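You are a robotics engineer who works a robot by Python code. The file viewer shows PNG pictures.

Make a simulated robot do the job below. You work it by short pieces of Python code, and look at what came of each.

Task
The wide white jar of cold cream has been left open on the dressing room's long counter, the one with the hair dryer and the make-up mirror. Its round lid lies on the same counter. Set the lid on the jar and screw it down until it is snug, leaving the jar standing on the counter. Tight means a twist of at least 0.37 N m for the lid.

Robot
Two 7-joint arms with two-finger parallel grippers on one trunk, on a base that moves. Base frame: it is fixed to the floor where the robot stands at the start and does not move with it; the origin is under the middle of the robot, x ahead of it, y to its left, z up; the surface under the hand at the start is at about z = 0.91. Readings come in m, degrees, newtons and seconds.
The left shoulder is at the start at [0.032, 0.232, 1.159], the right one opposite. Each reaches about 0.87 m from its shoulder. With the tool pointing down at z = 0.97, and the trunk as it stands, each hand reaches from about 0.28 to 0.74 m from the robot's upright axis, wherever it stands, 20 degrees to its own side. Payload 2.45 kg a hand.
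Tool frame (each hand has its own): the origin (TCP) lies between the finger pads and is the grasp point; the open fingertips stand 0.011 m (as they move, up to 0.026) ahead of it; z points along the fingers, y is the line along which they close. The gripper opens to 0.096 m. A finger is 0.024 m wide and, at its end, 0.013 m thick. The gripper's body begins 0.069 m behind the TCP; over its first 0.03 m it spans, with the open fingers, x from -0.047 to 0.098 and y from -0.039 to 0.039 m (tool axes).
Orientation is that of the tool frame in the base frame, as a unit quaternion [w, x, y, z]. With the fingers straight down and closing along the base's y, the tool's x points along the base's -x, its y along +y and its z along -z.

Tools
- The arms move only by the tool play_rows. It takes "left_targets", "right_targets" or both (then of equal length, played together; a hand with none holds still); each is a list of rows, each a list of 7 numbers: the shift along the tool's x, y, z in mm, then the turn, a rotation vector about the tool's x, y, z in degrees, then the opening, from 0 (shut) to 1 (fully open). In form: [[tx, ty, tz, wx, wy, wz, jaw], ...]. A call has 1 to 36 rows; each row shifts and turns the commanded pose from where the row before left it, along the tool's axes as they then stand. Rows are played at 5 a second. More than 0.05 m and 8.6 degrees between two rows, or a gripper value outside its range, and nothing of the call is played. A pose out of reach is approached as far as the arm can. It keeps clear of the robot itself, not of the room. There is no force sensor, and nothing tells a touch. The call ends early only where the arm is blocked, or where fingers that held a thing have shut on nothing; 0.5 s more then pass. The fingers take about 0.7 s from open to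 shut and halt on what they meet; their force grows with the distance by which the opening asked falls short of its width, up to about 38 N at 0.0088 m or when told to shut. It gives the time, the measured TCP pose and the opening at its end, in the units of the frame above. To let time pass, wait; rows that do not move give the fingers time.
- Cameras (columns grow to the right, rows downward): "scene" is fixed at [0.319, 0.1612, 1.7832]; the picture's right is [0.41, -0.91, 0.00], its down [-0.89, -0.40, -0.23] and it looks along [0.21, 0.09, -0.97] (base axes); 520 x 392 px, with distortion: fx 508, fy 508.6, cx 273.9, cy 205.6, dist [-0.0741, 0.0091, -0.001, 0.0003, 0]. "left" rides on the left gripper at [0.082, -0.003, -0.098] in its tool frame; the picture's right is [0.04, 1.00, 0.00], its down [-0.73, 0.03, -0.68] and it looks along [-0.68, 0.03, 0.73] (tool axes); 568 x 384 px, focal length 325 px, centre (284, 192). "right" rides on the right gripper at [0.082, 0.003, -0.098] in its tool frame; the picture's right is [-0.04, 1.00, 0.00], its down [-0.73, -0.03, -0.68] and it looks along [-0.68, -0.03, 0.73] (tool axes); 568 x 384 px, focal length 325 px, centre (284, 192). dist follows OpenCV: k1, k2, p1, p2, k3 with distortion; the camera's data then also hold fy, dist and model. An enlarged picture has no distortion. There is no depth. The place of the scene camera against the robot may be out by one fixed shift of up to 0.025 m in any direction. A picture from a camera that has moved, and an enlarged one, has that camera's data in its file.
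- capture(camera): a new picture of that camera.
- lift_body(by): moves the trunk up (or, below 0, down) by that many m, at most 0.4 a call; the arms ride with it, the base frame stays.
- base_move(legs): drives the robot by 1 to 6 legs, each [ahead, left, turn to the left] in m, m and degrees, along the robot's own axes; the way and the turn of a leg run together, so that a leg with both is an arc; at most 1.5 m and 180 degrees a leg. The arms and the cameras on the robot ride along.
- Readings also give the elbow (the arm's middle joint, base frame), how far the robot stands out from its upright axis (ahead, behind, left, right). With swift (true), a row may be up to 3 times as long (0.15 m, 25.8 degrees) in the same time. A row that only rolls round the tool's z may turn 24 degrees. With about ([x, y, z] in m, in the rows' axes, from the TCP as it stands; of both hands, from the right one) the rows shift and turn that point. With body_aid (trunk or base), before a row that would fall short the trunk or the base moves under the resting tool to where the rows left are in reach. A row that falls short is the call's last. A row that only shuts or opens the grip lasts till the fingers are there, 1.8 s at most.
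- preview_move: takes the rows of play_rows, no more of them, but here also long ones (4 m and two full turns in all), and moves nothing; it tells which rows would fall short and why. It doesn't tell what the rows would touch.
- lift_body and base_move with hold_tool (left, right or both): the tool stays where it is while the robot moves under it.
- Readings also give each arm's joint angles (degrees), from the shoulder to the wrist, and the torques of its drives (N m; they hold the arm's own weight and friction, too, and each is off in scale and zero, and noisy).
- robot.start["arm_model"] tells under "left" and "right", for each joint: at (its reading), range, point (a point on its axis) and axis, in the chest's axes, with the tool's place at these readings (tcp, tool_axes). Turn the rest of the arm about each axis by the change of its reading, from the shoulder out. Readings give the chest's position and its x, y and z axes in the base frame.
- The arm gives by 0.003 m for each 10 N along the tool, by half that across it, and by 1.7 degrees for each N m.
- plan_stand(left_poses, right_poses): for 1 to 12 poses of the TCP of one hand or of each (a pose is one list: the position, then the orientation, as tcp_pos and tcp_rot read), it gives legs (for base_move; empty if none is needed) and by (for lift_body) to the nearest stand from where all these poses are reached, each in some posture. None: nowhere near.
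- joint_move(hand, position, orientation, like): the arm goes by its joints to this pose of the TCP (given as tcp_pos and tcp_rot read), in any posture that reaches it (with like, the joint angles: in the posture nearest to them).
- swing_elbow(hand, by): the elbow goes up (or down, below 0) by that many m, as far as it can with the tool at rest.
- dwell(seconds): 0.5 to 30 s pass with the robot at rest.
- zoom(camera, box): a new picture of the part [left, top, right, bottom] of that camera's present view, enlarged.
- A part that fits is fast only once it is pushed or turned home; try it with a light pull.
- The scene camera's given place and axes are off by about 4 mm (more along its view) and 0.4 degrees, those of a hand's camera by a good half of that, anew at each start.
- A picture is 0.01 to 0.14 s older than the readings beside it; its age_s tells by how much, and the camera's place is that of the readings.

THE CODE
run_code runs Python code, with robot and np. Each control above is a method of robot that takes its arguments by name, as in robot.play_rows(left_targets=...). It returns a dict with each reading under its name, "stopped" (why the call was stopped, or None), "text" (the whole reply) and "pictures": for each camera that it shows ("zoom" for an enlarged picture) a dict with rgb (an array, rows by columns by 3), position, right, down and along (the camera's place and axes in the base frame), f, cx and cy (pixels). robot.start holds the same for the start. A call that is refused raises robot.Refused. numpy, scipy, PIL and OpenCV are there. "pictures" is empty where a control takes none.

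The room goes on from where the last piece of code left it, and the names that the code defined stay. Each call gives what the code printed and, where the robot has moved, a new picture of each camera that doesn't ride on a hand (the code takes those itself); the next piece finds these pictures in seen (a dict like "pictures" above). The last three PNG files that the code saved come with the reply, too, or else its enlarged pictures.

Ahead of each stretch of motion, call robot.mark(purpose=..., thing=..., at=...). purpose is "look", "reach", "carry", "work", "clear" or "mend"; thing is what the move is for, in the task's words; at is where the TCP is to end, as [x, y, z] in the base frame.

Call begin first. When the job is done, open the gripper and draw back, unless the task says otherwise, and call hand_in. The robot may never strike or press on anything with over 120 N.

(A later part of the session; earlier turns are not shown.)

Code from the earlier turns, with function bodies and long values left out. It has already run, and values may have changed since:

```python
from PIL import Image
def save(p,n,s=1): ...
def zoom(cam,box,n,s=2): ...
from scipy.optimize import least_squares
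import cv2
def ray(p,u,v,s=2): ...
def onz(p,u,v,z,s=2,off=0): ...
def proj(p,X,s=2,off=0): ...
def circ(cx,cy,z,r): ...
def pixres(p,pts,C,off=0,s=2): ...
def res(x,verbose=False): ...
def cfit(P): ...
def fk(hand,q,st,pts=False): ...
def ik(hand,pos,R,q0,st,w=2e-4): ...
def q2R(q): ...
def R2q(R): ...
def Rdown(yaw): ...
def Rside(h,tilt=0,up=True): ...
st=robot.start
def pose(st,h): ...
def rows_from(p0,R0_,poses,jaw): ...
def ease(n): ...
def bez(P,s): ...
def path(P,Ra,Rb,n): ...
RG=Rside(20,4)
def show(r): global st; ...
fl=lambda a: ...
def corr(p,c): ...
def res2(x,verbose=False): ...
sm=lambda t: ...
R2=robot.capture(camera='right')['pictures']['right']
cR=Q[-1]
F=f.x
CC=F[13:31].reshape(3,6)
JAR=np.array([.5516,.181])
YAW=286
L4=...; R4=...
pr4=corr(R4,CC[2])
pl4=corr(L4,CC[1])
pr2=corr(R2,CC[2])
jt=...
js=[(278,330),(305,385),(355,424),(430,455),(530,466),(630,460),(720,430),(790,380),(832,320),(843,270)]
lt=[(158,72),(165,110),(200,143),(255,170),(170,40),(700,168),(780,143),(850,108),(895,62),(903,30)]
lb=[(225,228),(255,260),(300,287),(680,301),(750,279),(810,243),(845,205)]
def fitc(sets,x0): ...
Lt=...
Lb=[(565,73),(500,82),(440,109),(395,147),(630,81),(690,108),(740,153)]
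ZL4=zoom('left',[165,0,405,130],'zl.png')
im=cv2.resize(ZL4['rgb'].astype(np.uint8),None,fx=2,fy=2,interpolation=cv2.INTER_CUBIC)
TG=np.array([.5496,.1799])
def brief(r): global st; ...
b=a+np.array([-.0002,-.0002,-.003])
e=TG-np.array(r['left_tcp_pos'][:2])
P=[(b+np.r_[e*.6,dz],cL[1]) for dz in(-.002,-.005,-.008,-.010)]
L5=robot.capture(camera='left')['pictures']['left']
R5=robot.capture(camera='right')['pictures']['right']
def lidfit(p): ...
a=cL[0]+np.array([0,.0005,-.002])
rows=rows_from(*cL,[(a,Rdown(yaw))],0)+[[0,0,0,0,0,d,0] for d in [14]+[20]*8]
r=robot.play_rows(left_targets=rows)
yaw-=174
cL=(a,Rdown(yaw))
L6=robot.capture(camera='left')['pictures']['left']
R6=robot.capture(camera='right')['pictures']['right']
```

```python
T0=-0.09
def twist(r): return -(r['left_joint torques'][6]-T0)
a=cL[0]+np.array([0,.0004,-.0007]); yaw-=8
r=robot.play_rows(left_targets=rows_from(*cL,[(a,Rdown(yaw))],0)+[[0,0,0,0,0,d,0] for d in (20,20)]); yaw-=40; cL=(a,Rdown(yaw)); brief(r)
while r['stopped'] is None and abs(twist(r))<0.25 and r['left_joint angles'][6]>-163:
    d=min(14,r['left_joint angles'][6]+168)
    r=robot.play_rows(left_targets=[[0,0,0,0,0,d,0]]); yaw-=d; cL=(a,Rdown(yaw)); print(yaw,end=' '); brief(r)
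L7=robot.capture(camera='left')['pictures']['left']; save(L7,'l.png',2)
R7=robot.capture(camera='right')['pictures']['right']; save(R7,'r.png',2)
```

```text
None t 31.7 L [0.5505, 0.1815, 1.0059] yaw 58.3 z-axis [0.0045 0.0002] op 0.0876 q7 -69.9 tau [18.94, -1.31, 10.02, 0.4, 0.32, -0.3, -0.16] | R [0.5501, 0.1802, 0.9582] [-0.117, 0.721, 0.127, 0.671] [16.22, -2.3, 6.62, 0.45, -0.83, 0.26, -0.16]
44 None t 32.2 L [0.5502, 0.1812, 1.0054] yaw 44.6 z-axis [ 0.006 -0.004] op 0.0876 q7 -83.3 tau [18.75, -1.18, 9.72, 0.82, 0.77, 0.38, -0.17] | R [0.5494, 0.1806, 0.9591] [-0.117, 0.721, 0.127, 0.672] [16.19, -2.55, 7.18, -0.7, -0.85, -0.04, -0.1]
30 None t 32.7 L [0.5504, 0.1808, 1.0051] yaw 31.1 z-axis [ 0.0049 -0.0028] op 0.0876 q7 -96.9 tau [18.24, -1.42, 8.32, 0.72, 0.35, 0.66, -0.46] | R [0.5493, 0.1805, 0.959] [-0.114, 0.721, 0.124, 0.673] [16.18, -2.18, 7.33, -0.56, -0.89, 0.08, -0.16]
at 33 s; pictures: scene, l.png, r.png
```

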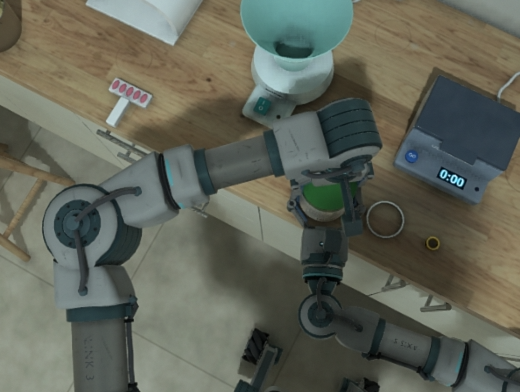

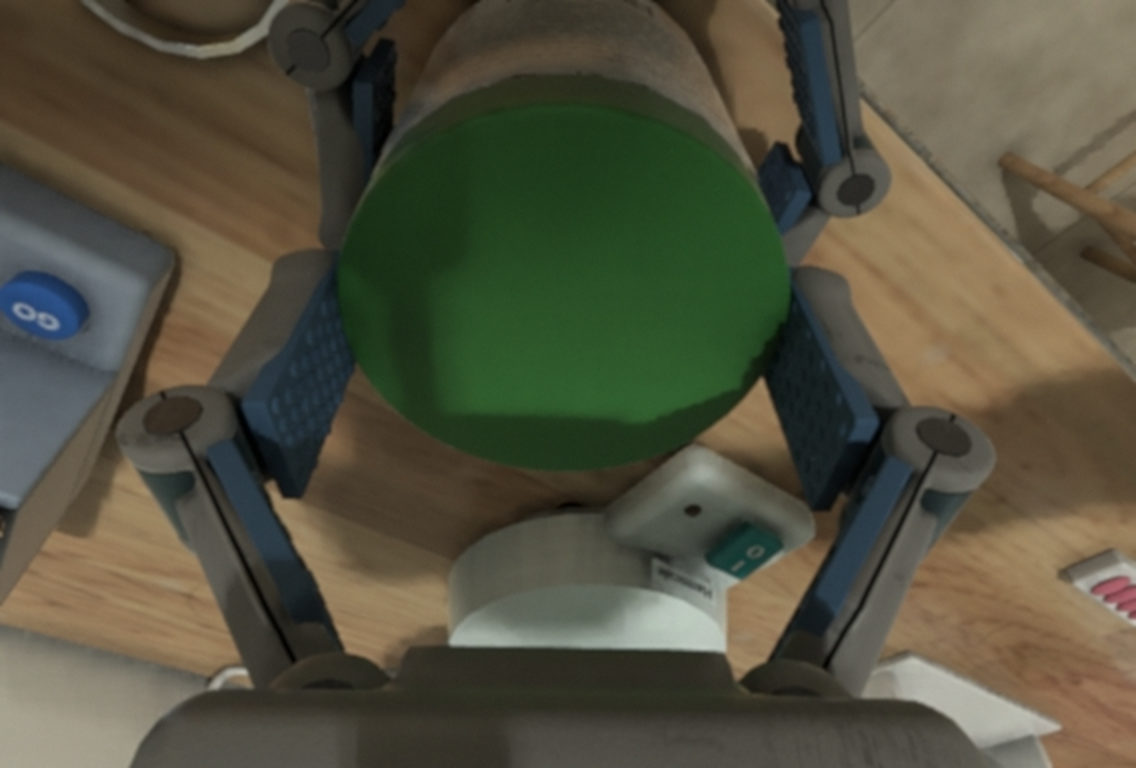

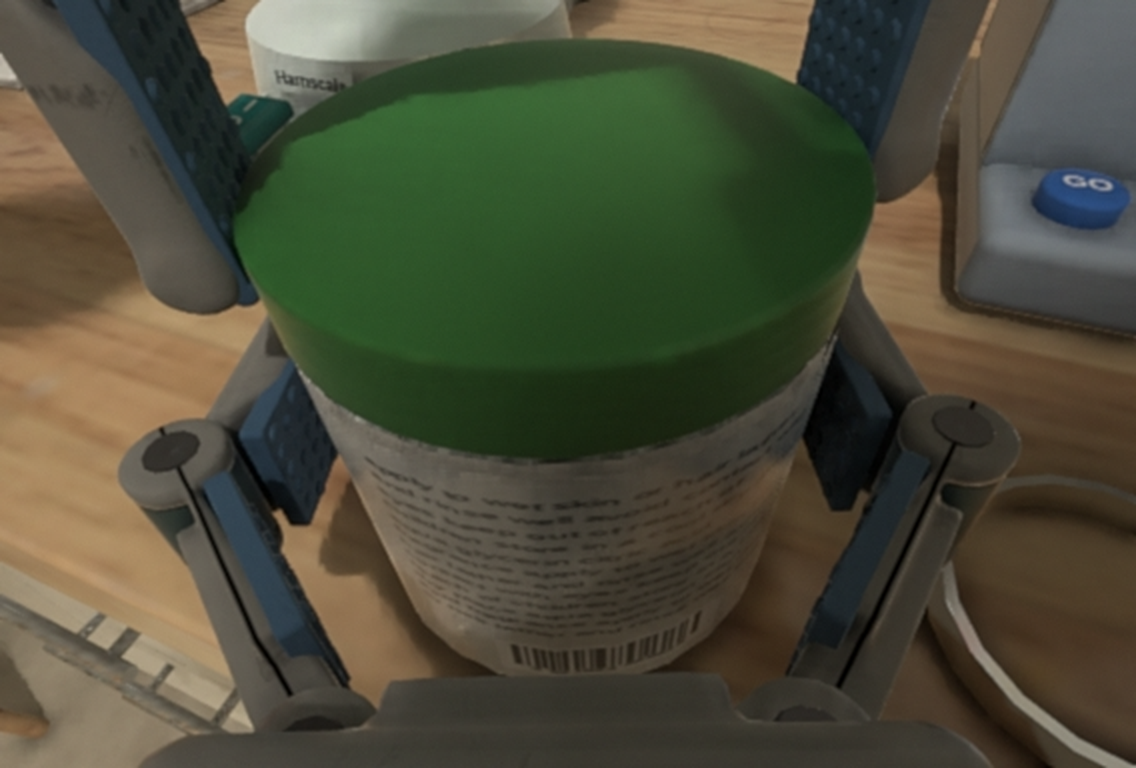

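```python
for i in range(5):
    r=robot.play_rows(left_targets=[[0,0,0,0,0,4,0]]); yaw-=4; cL=(a,Rdown(yaw)); print(yaw,round(twist(r),2),end=' '); brief(r)
    if r['stopped'] or twist(r)>0.58: break
R8=robot.capture(camera='right')['pictures']['right']; save(R8,'r.png',2)
Z=zoom('scene',[270,130,400,270],'zs.png')
```

```text
26 0.5 None t 33.2 L [0.5493, 0.1812, 1.0055] yaw 26.9 z-axis [ 0.0029 -0.0034] op 0.0876 q7 -101.0 tau [17.79, -1.49, 8.3, 0.69, 0.39, 0.67, -0.59] | R [0.5493, 0.1805, 0.959] [-0.113, 0.721, 0.123, 0.672] [16.18, -2.66, 7.08, -0.58, -1.12, 0.24, -0.05]
22 0.53 None t 33.6 L [0.5491, 0.1813, 1.0055] yaw 23.3 z-axis [ 0.0028 -0.0035] op 0.0876 q7 -104.8 tau [18.18, -1.84, 8.52, 1.03, 0.36, 0.3, -0.62] | R [0.5491, 0.1806, 0.959] [-0.112, 0.722, 0.122, 0.671] [16.11, -1.82, 6.98, -0.14, -0.91, 0.28, -0.18]
18 0.63 None t 34.3 L [0.5493, 0.1816, 1.0054] yaw 19.6 z-axis [ 0.0027 -0.0036] op 0.0876 q7 -108.7 tau [18.6, -0.01, 9.26, 0.71, 0.19, 0.64, -0.72] | R [0.5492, 0.181, 0.959] [-0.112, 0.722, 0.122, 0.672] [16.23, -1.51, 6.92, -0.61, -1.17, 0.01, -0.05]
zs.png (392, 520, 3) {'f': 1414.4, 'cx': 88.7, 'cy': 211.1}
at 34 s; pictures: scene, r.png, zs.png
```

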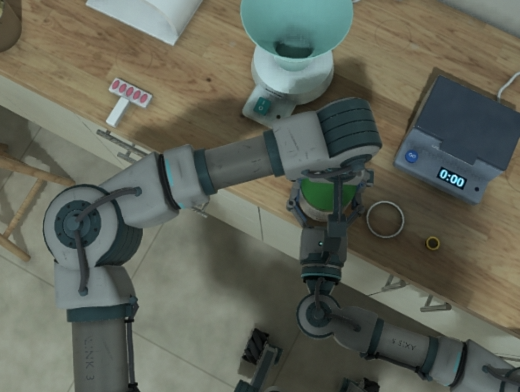

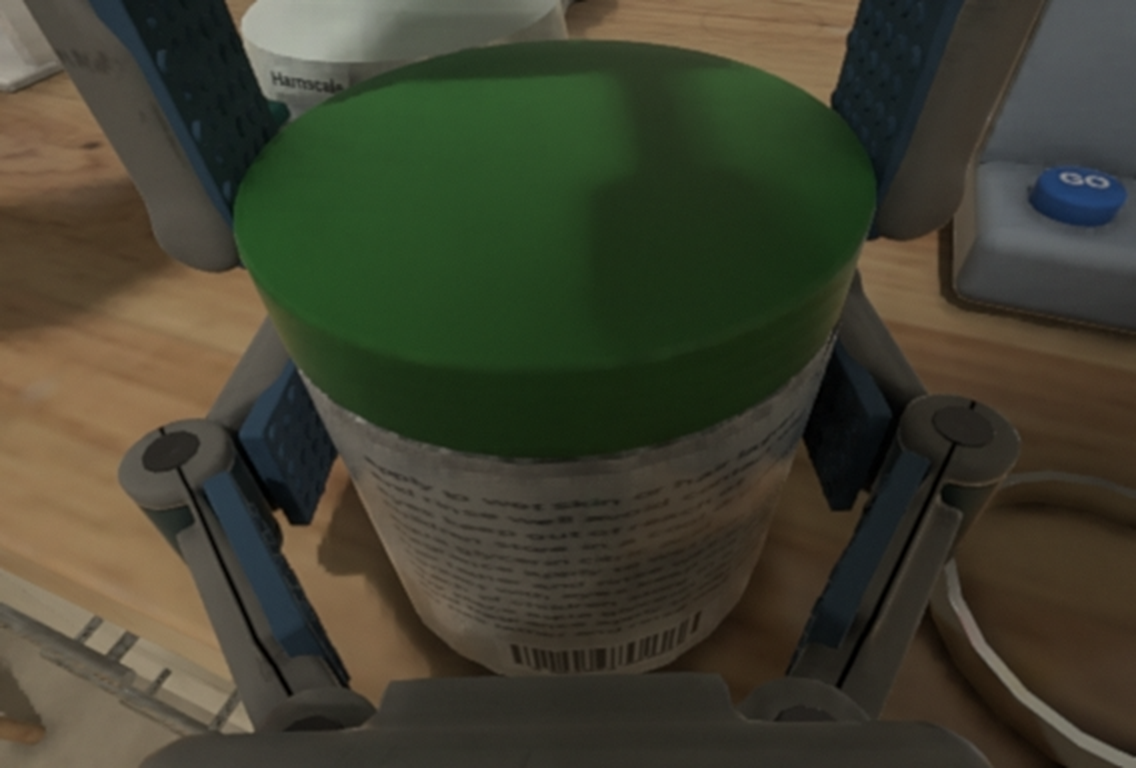

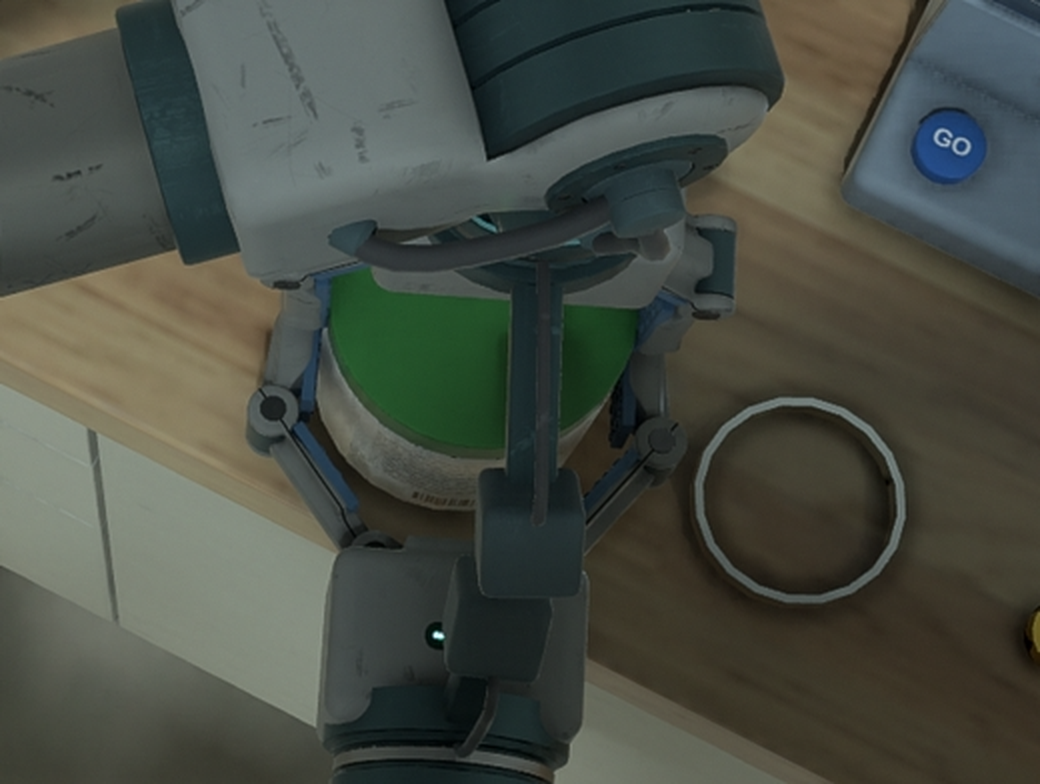

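```python
eL=cL[0]+np.array([-.02,.03,.12]); eR=cR[0]-.10*RG[:,2]
robot.mark(purpose='clear',thing='lid',at=fl(eL))
r=robot.play_rows(left_targets=[[0,0,0,0,0,0,1]]); brief(r)
if r['left_opening']>.094:
    P=[(bez([cL[0],cL[0]+[0,0,.06],cL[0]+[0,0,.1],eL],s),cL[1]) for s in ease(7)]
    r=robot.play_rows(left_targets=rows_from(*cL,P,1),right_targets=[[0,0,0,0,0,0,j] for j in(0,0,1,1,1,1,1)]); cL=P[-1]; brief(r); print(r['right_opening'])
    if r['stopped'] is None and r['right_opening']>.094:
        robot.mark(purpose='clear',thing='jar of cold cream',at=fl(eR))
        Q=[(cR[0]+(eR-cR[0])*s,RG) for s in ease(8)]
        r=robot.play_rows(right_targets=rows_from(*cR,Q,1)); cR=Q[-1]; show(r)
R9=robot.capture(camera='right')['pictures']['right']; save(R9,'r.png',2)
S9=robot.capture(camera='scene')['pictures']['scene']; save(S9,'s.png',2)
L9=robot.capture(camera='left')['pictures']['left']; save(L9,'l.png',2)
```

```text
None t 34.9 L [0.5489, 0.1821, 1.0058] yaw 18.2 z-axis [-0.0023  0.0017] op 0.0959 q7 -109.9 tau [20.48, -0.13, 10.33, -0.56, 0.1, 0.1, -0.06] | R [0.549, 0.1827, 0.9601] [-0.119, 0.72, 0.129, 0.672] [16.35, -1.14, 7.19, -0.42, -1.14, -0.18, -0.05]
None t 36.8 L [0.5292, 0.2099, 1.1245] yaw 18.2 z-axis [-0.0023  0.0017] op 0.0959 q7 -112.1 tau [18.94, -2.1, 9.57, -1.76, 0.03, 0.15, -0.05] | R [0.5506, 0.1808, 0.9583] [-0.117, 0.721, 0.128, 0.671] [18.03, -1.97, 8.43, 0.44, -1.43, -0.27, -0.08]
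0.096
stopped None
t 38.9
left_tcp_pos [0.5291, 0.2099, 1.1242]
left_tcp_rot [-0.001, -0.158, 0.988, 0.001]
left_opening 0.0959
left_joint angles [111.5, 38.6, -88.0, 86.4, -76.5, 104.2, -112.2]
left_joint torques [19.21, -1.72, 9.62, -1.53, 0.03, 0.03, -0.09]
right_tcp_pos [0.4575, 0.1461, 0.9644]
right_tcp_rot [-0.118, 0.721, 0.13, 0.67]
right_opening 0.096
right_joint angles [67.6, 5.1, -100.6, 111.8, -24.5, -89.3, -88.5]
right_joint torques [15.28, -2.42, 8.1, 0.66, -1.53, -0.14, -0.06]
chest position [0.0162, 0.0014, 1.1588]
at 39 s; pictures: scene, r.png, s.png, l.png
```

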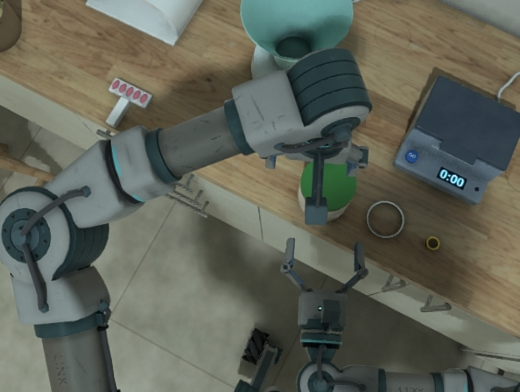

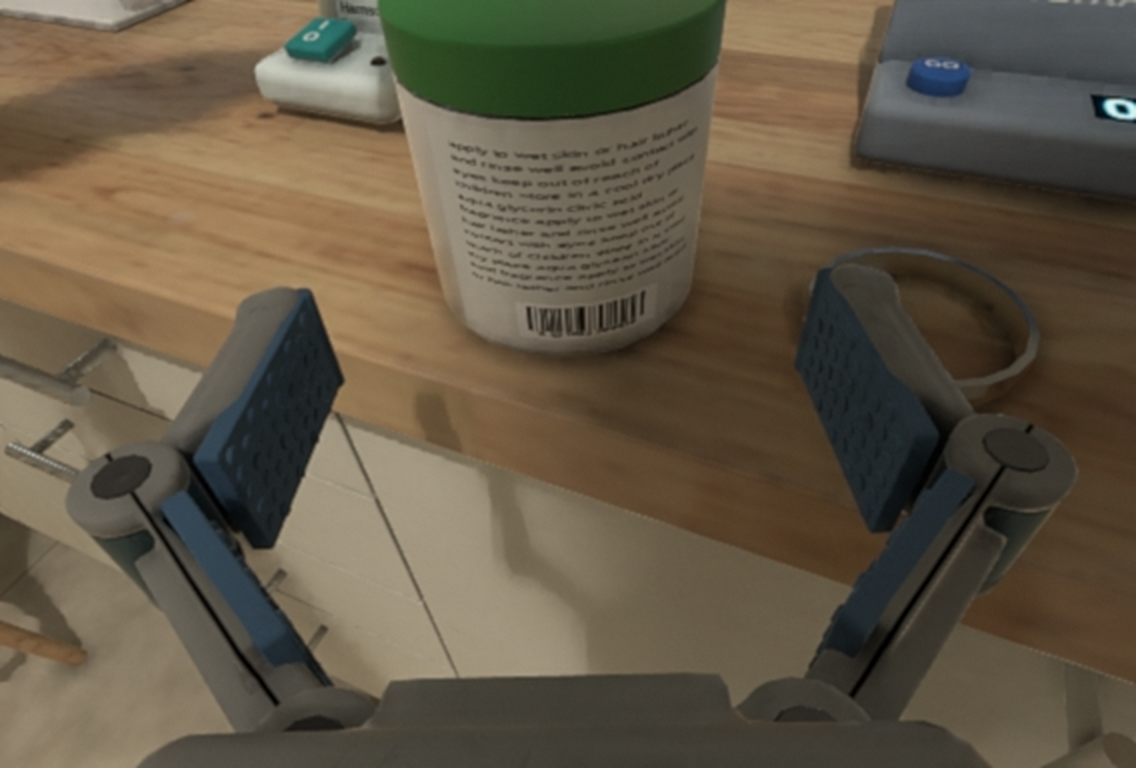

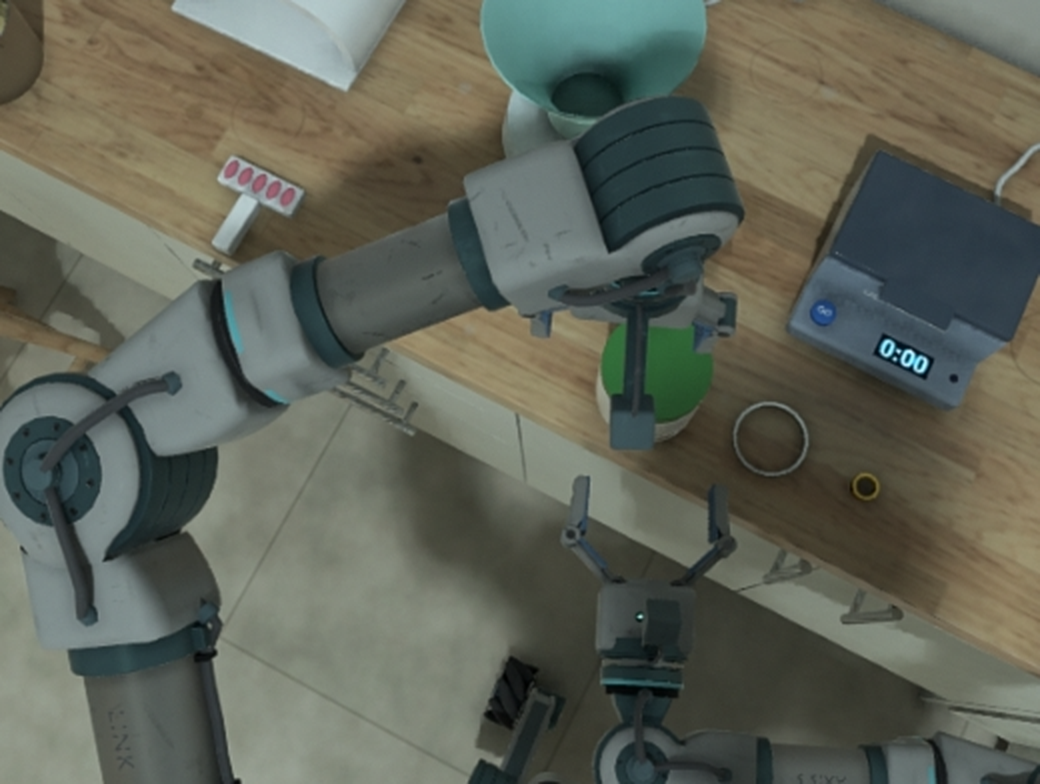

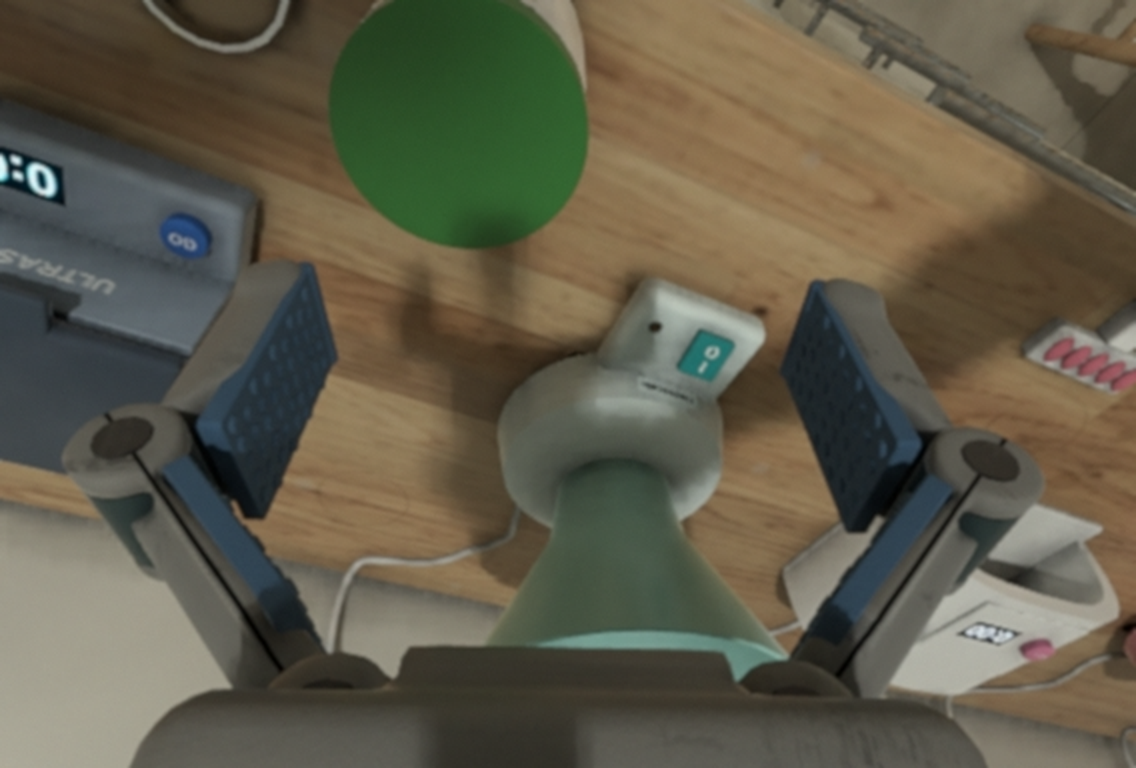

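Request:
hand_in()

```text
Handed in.
```

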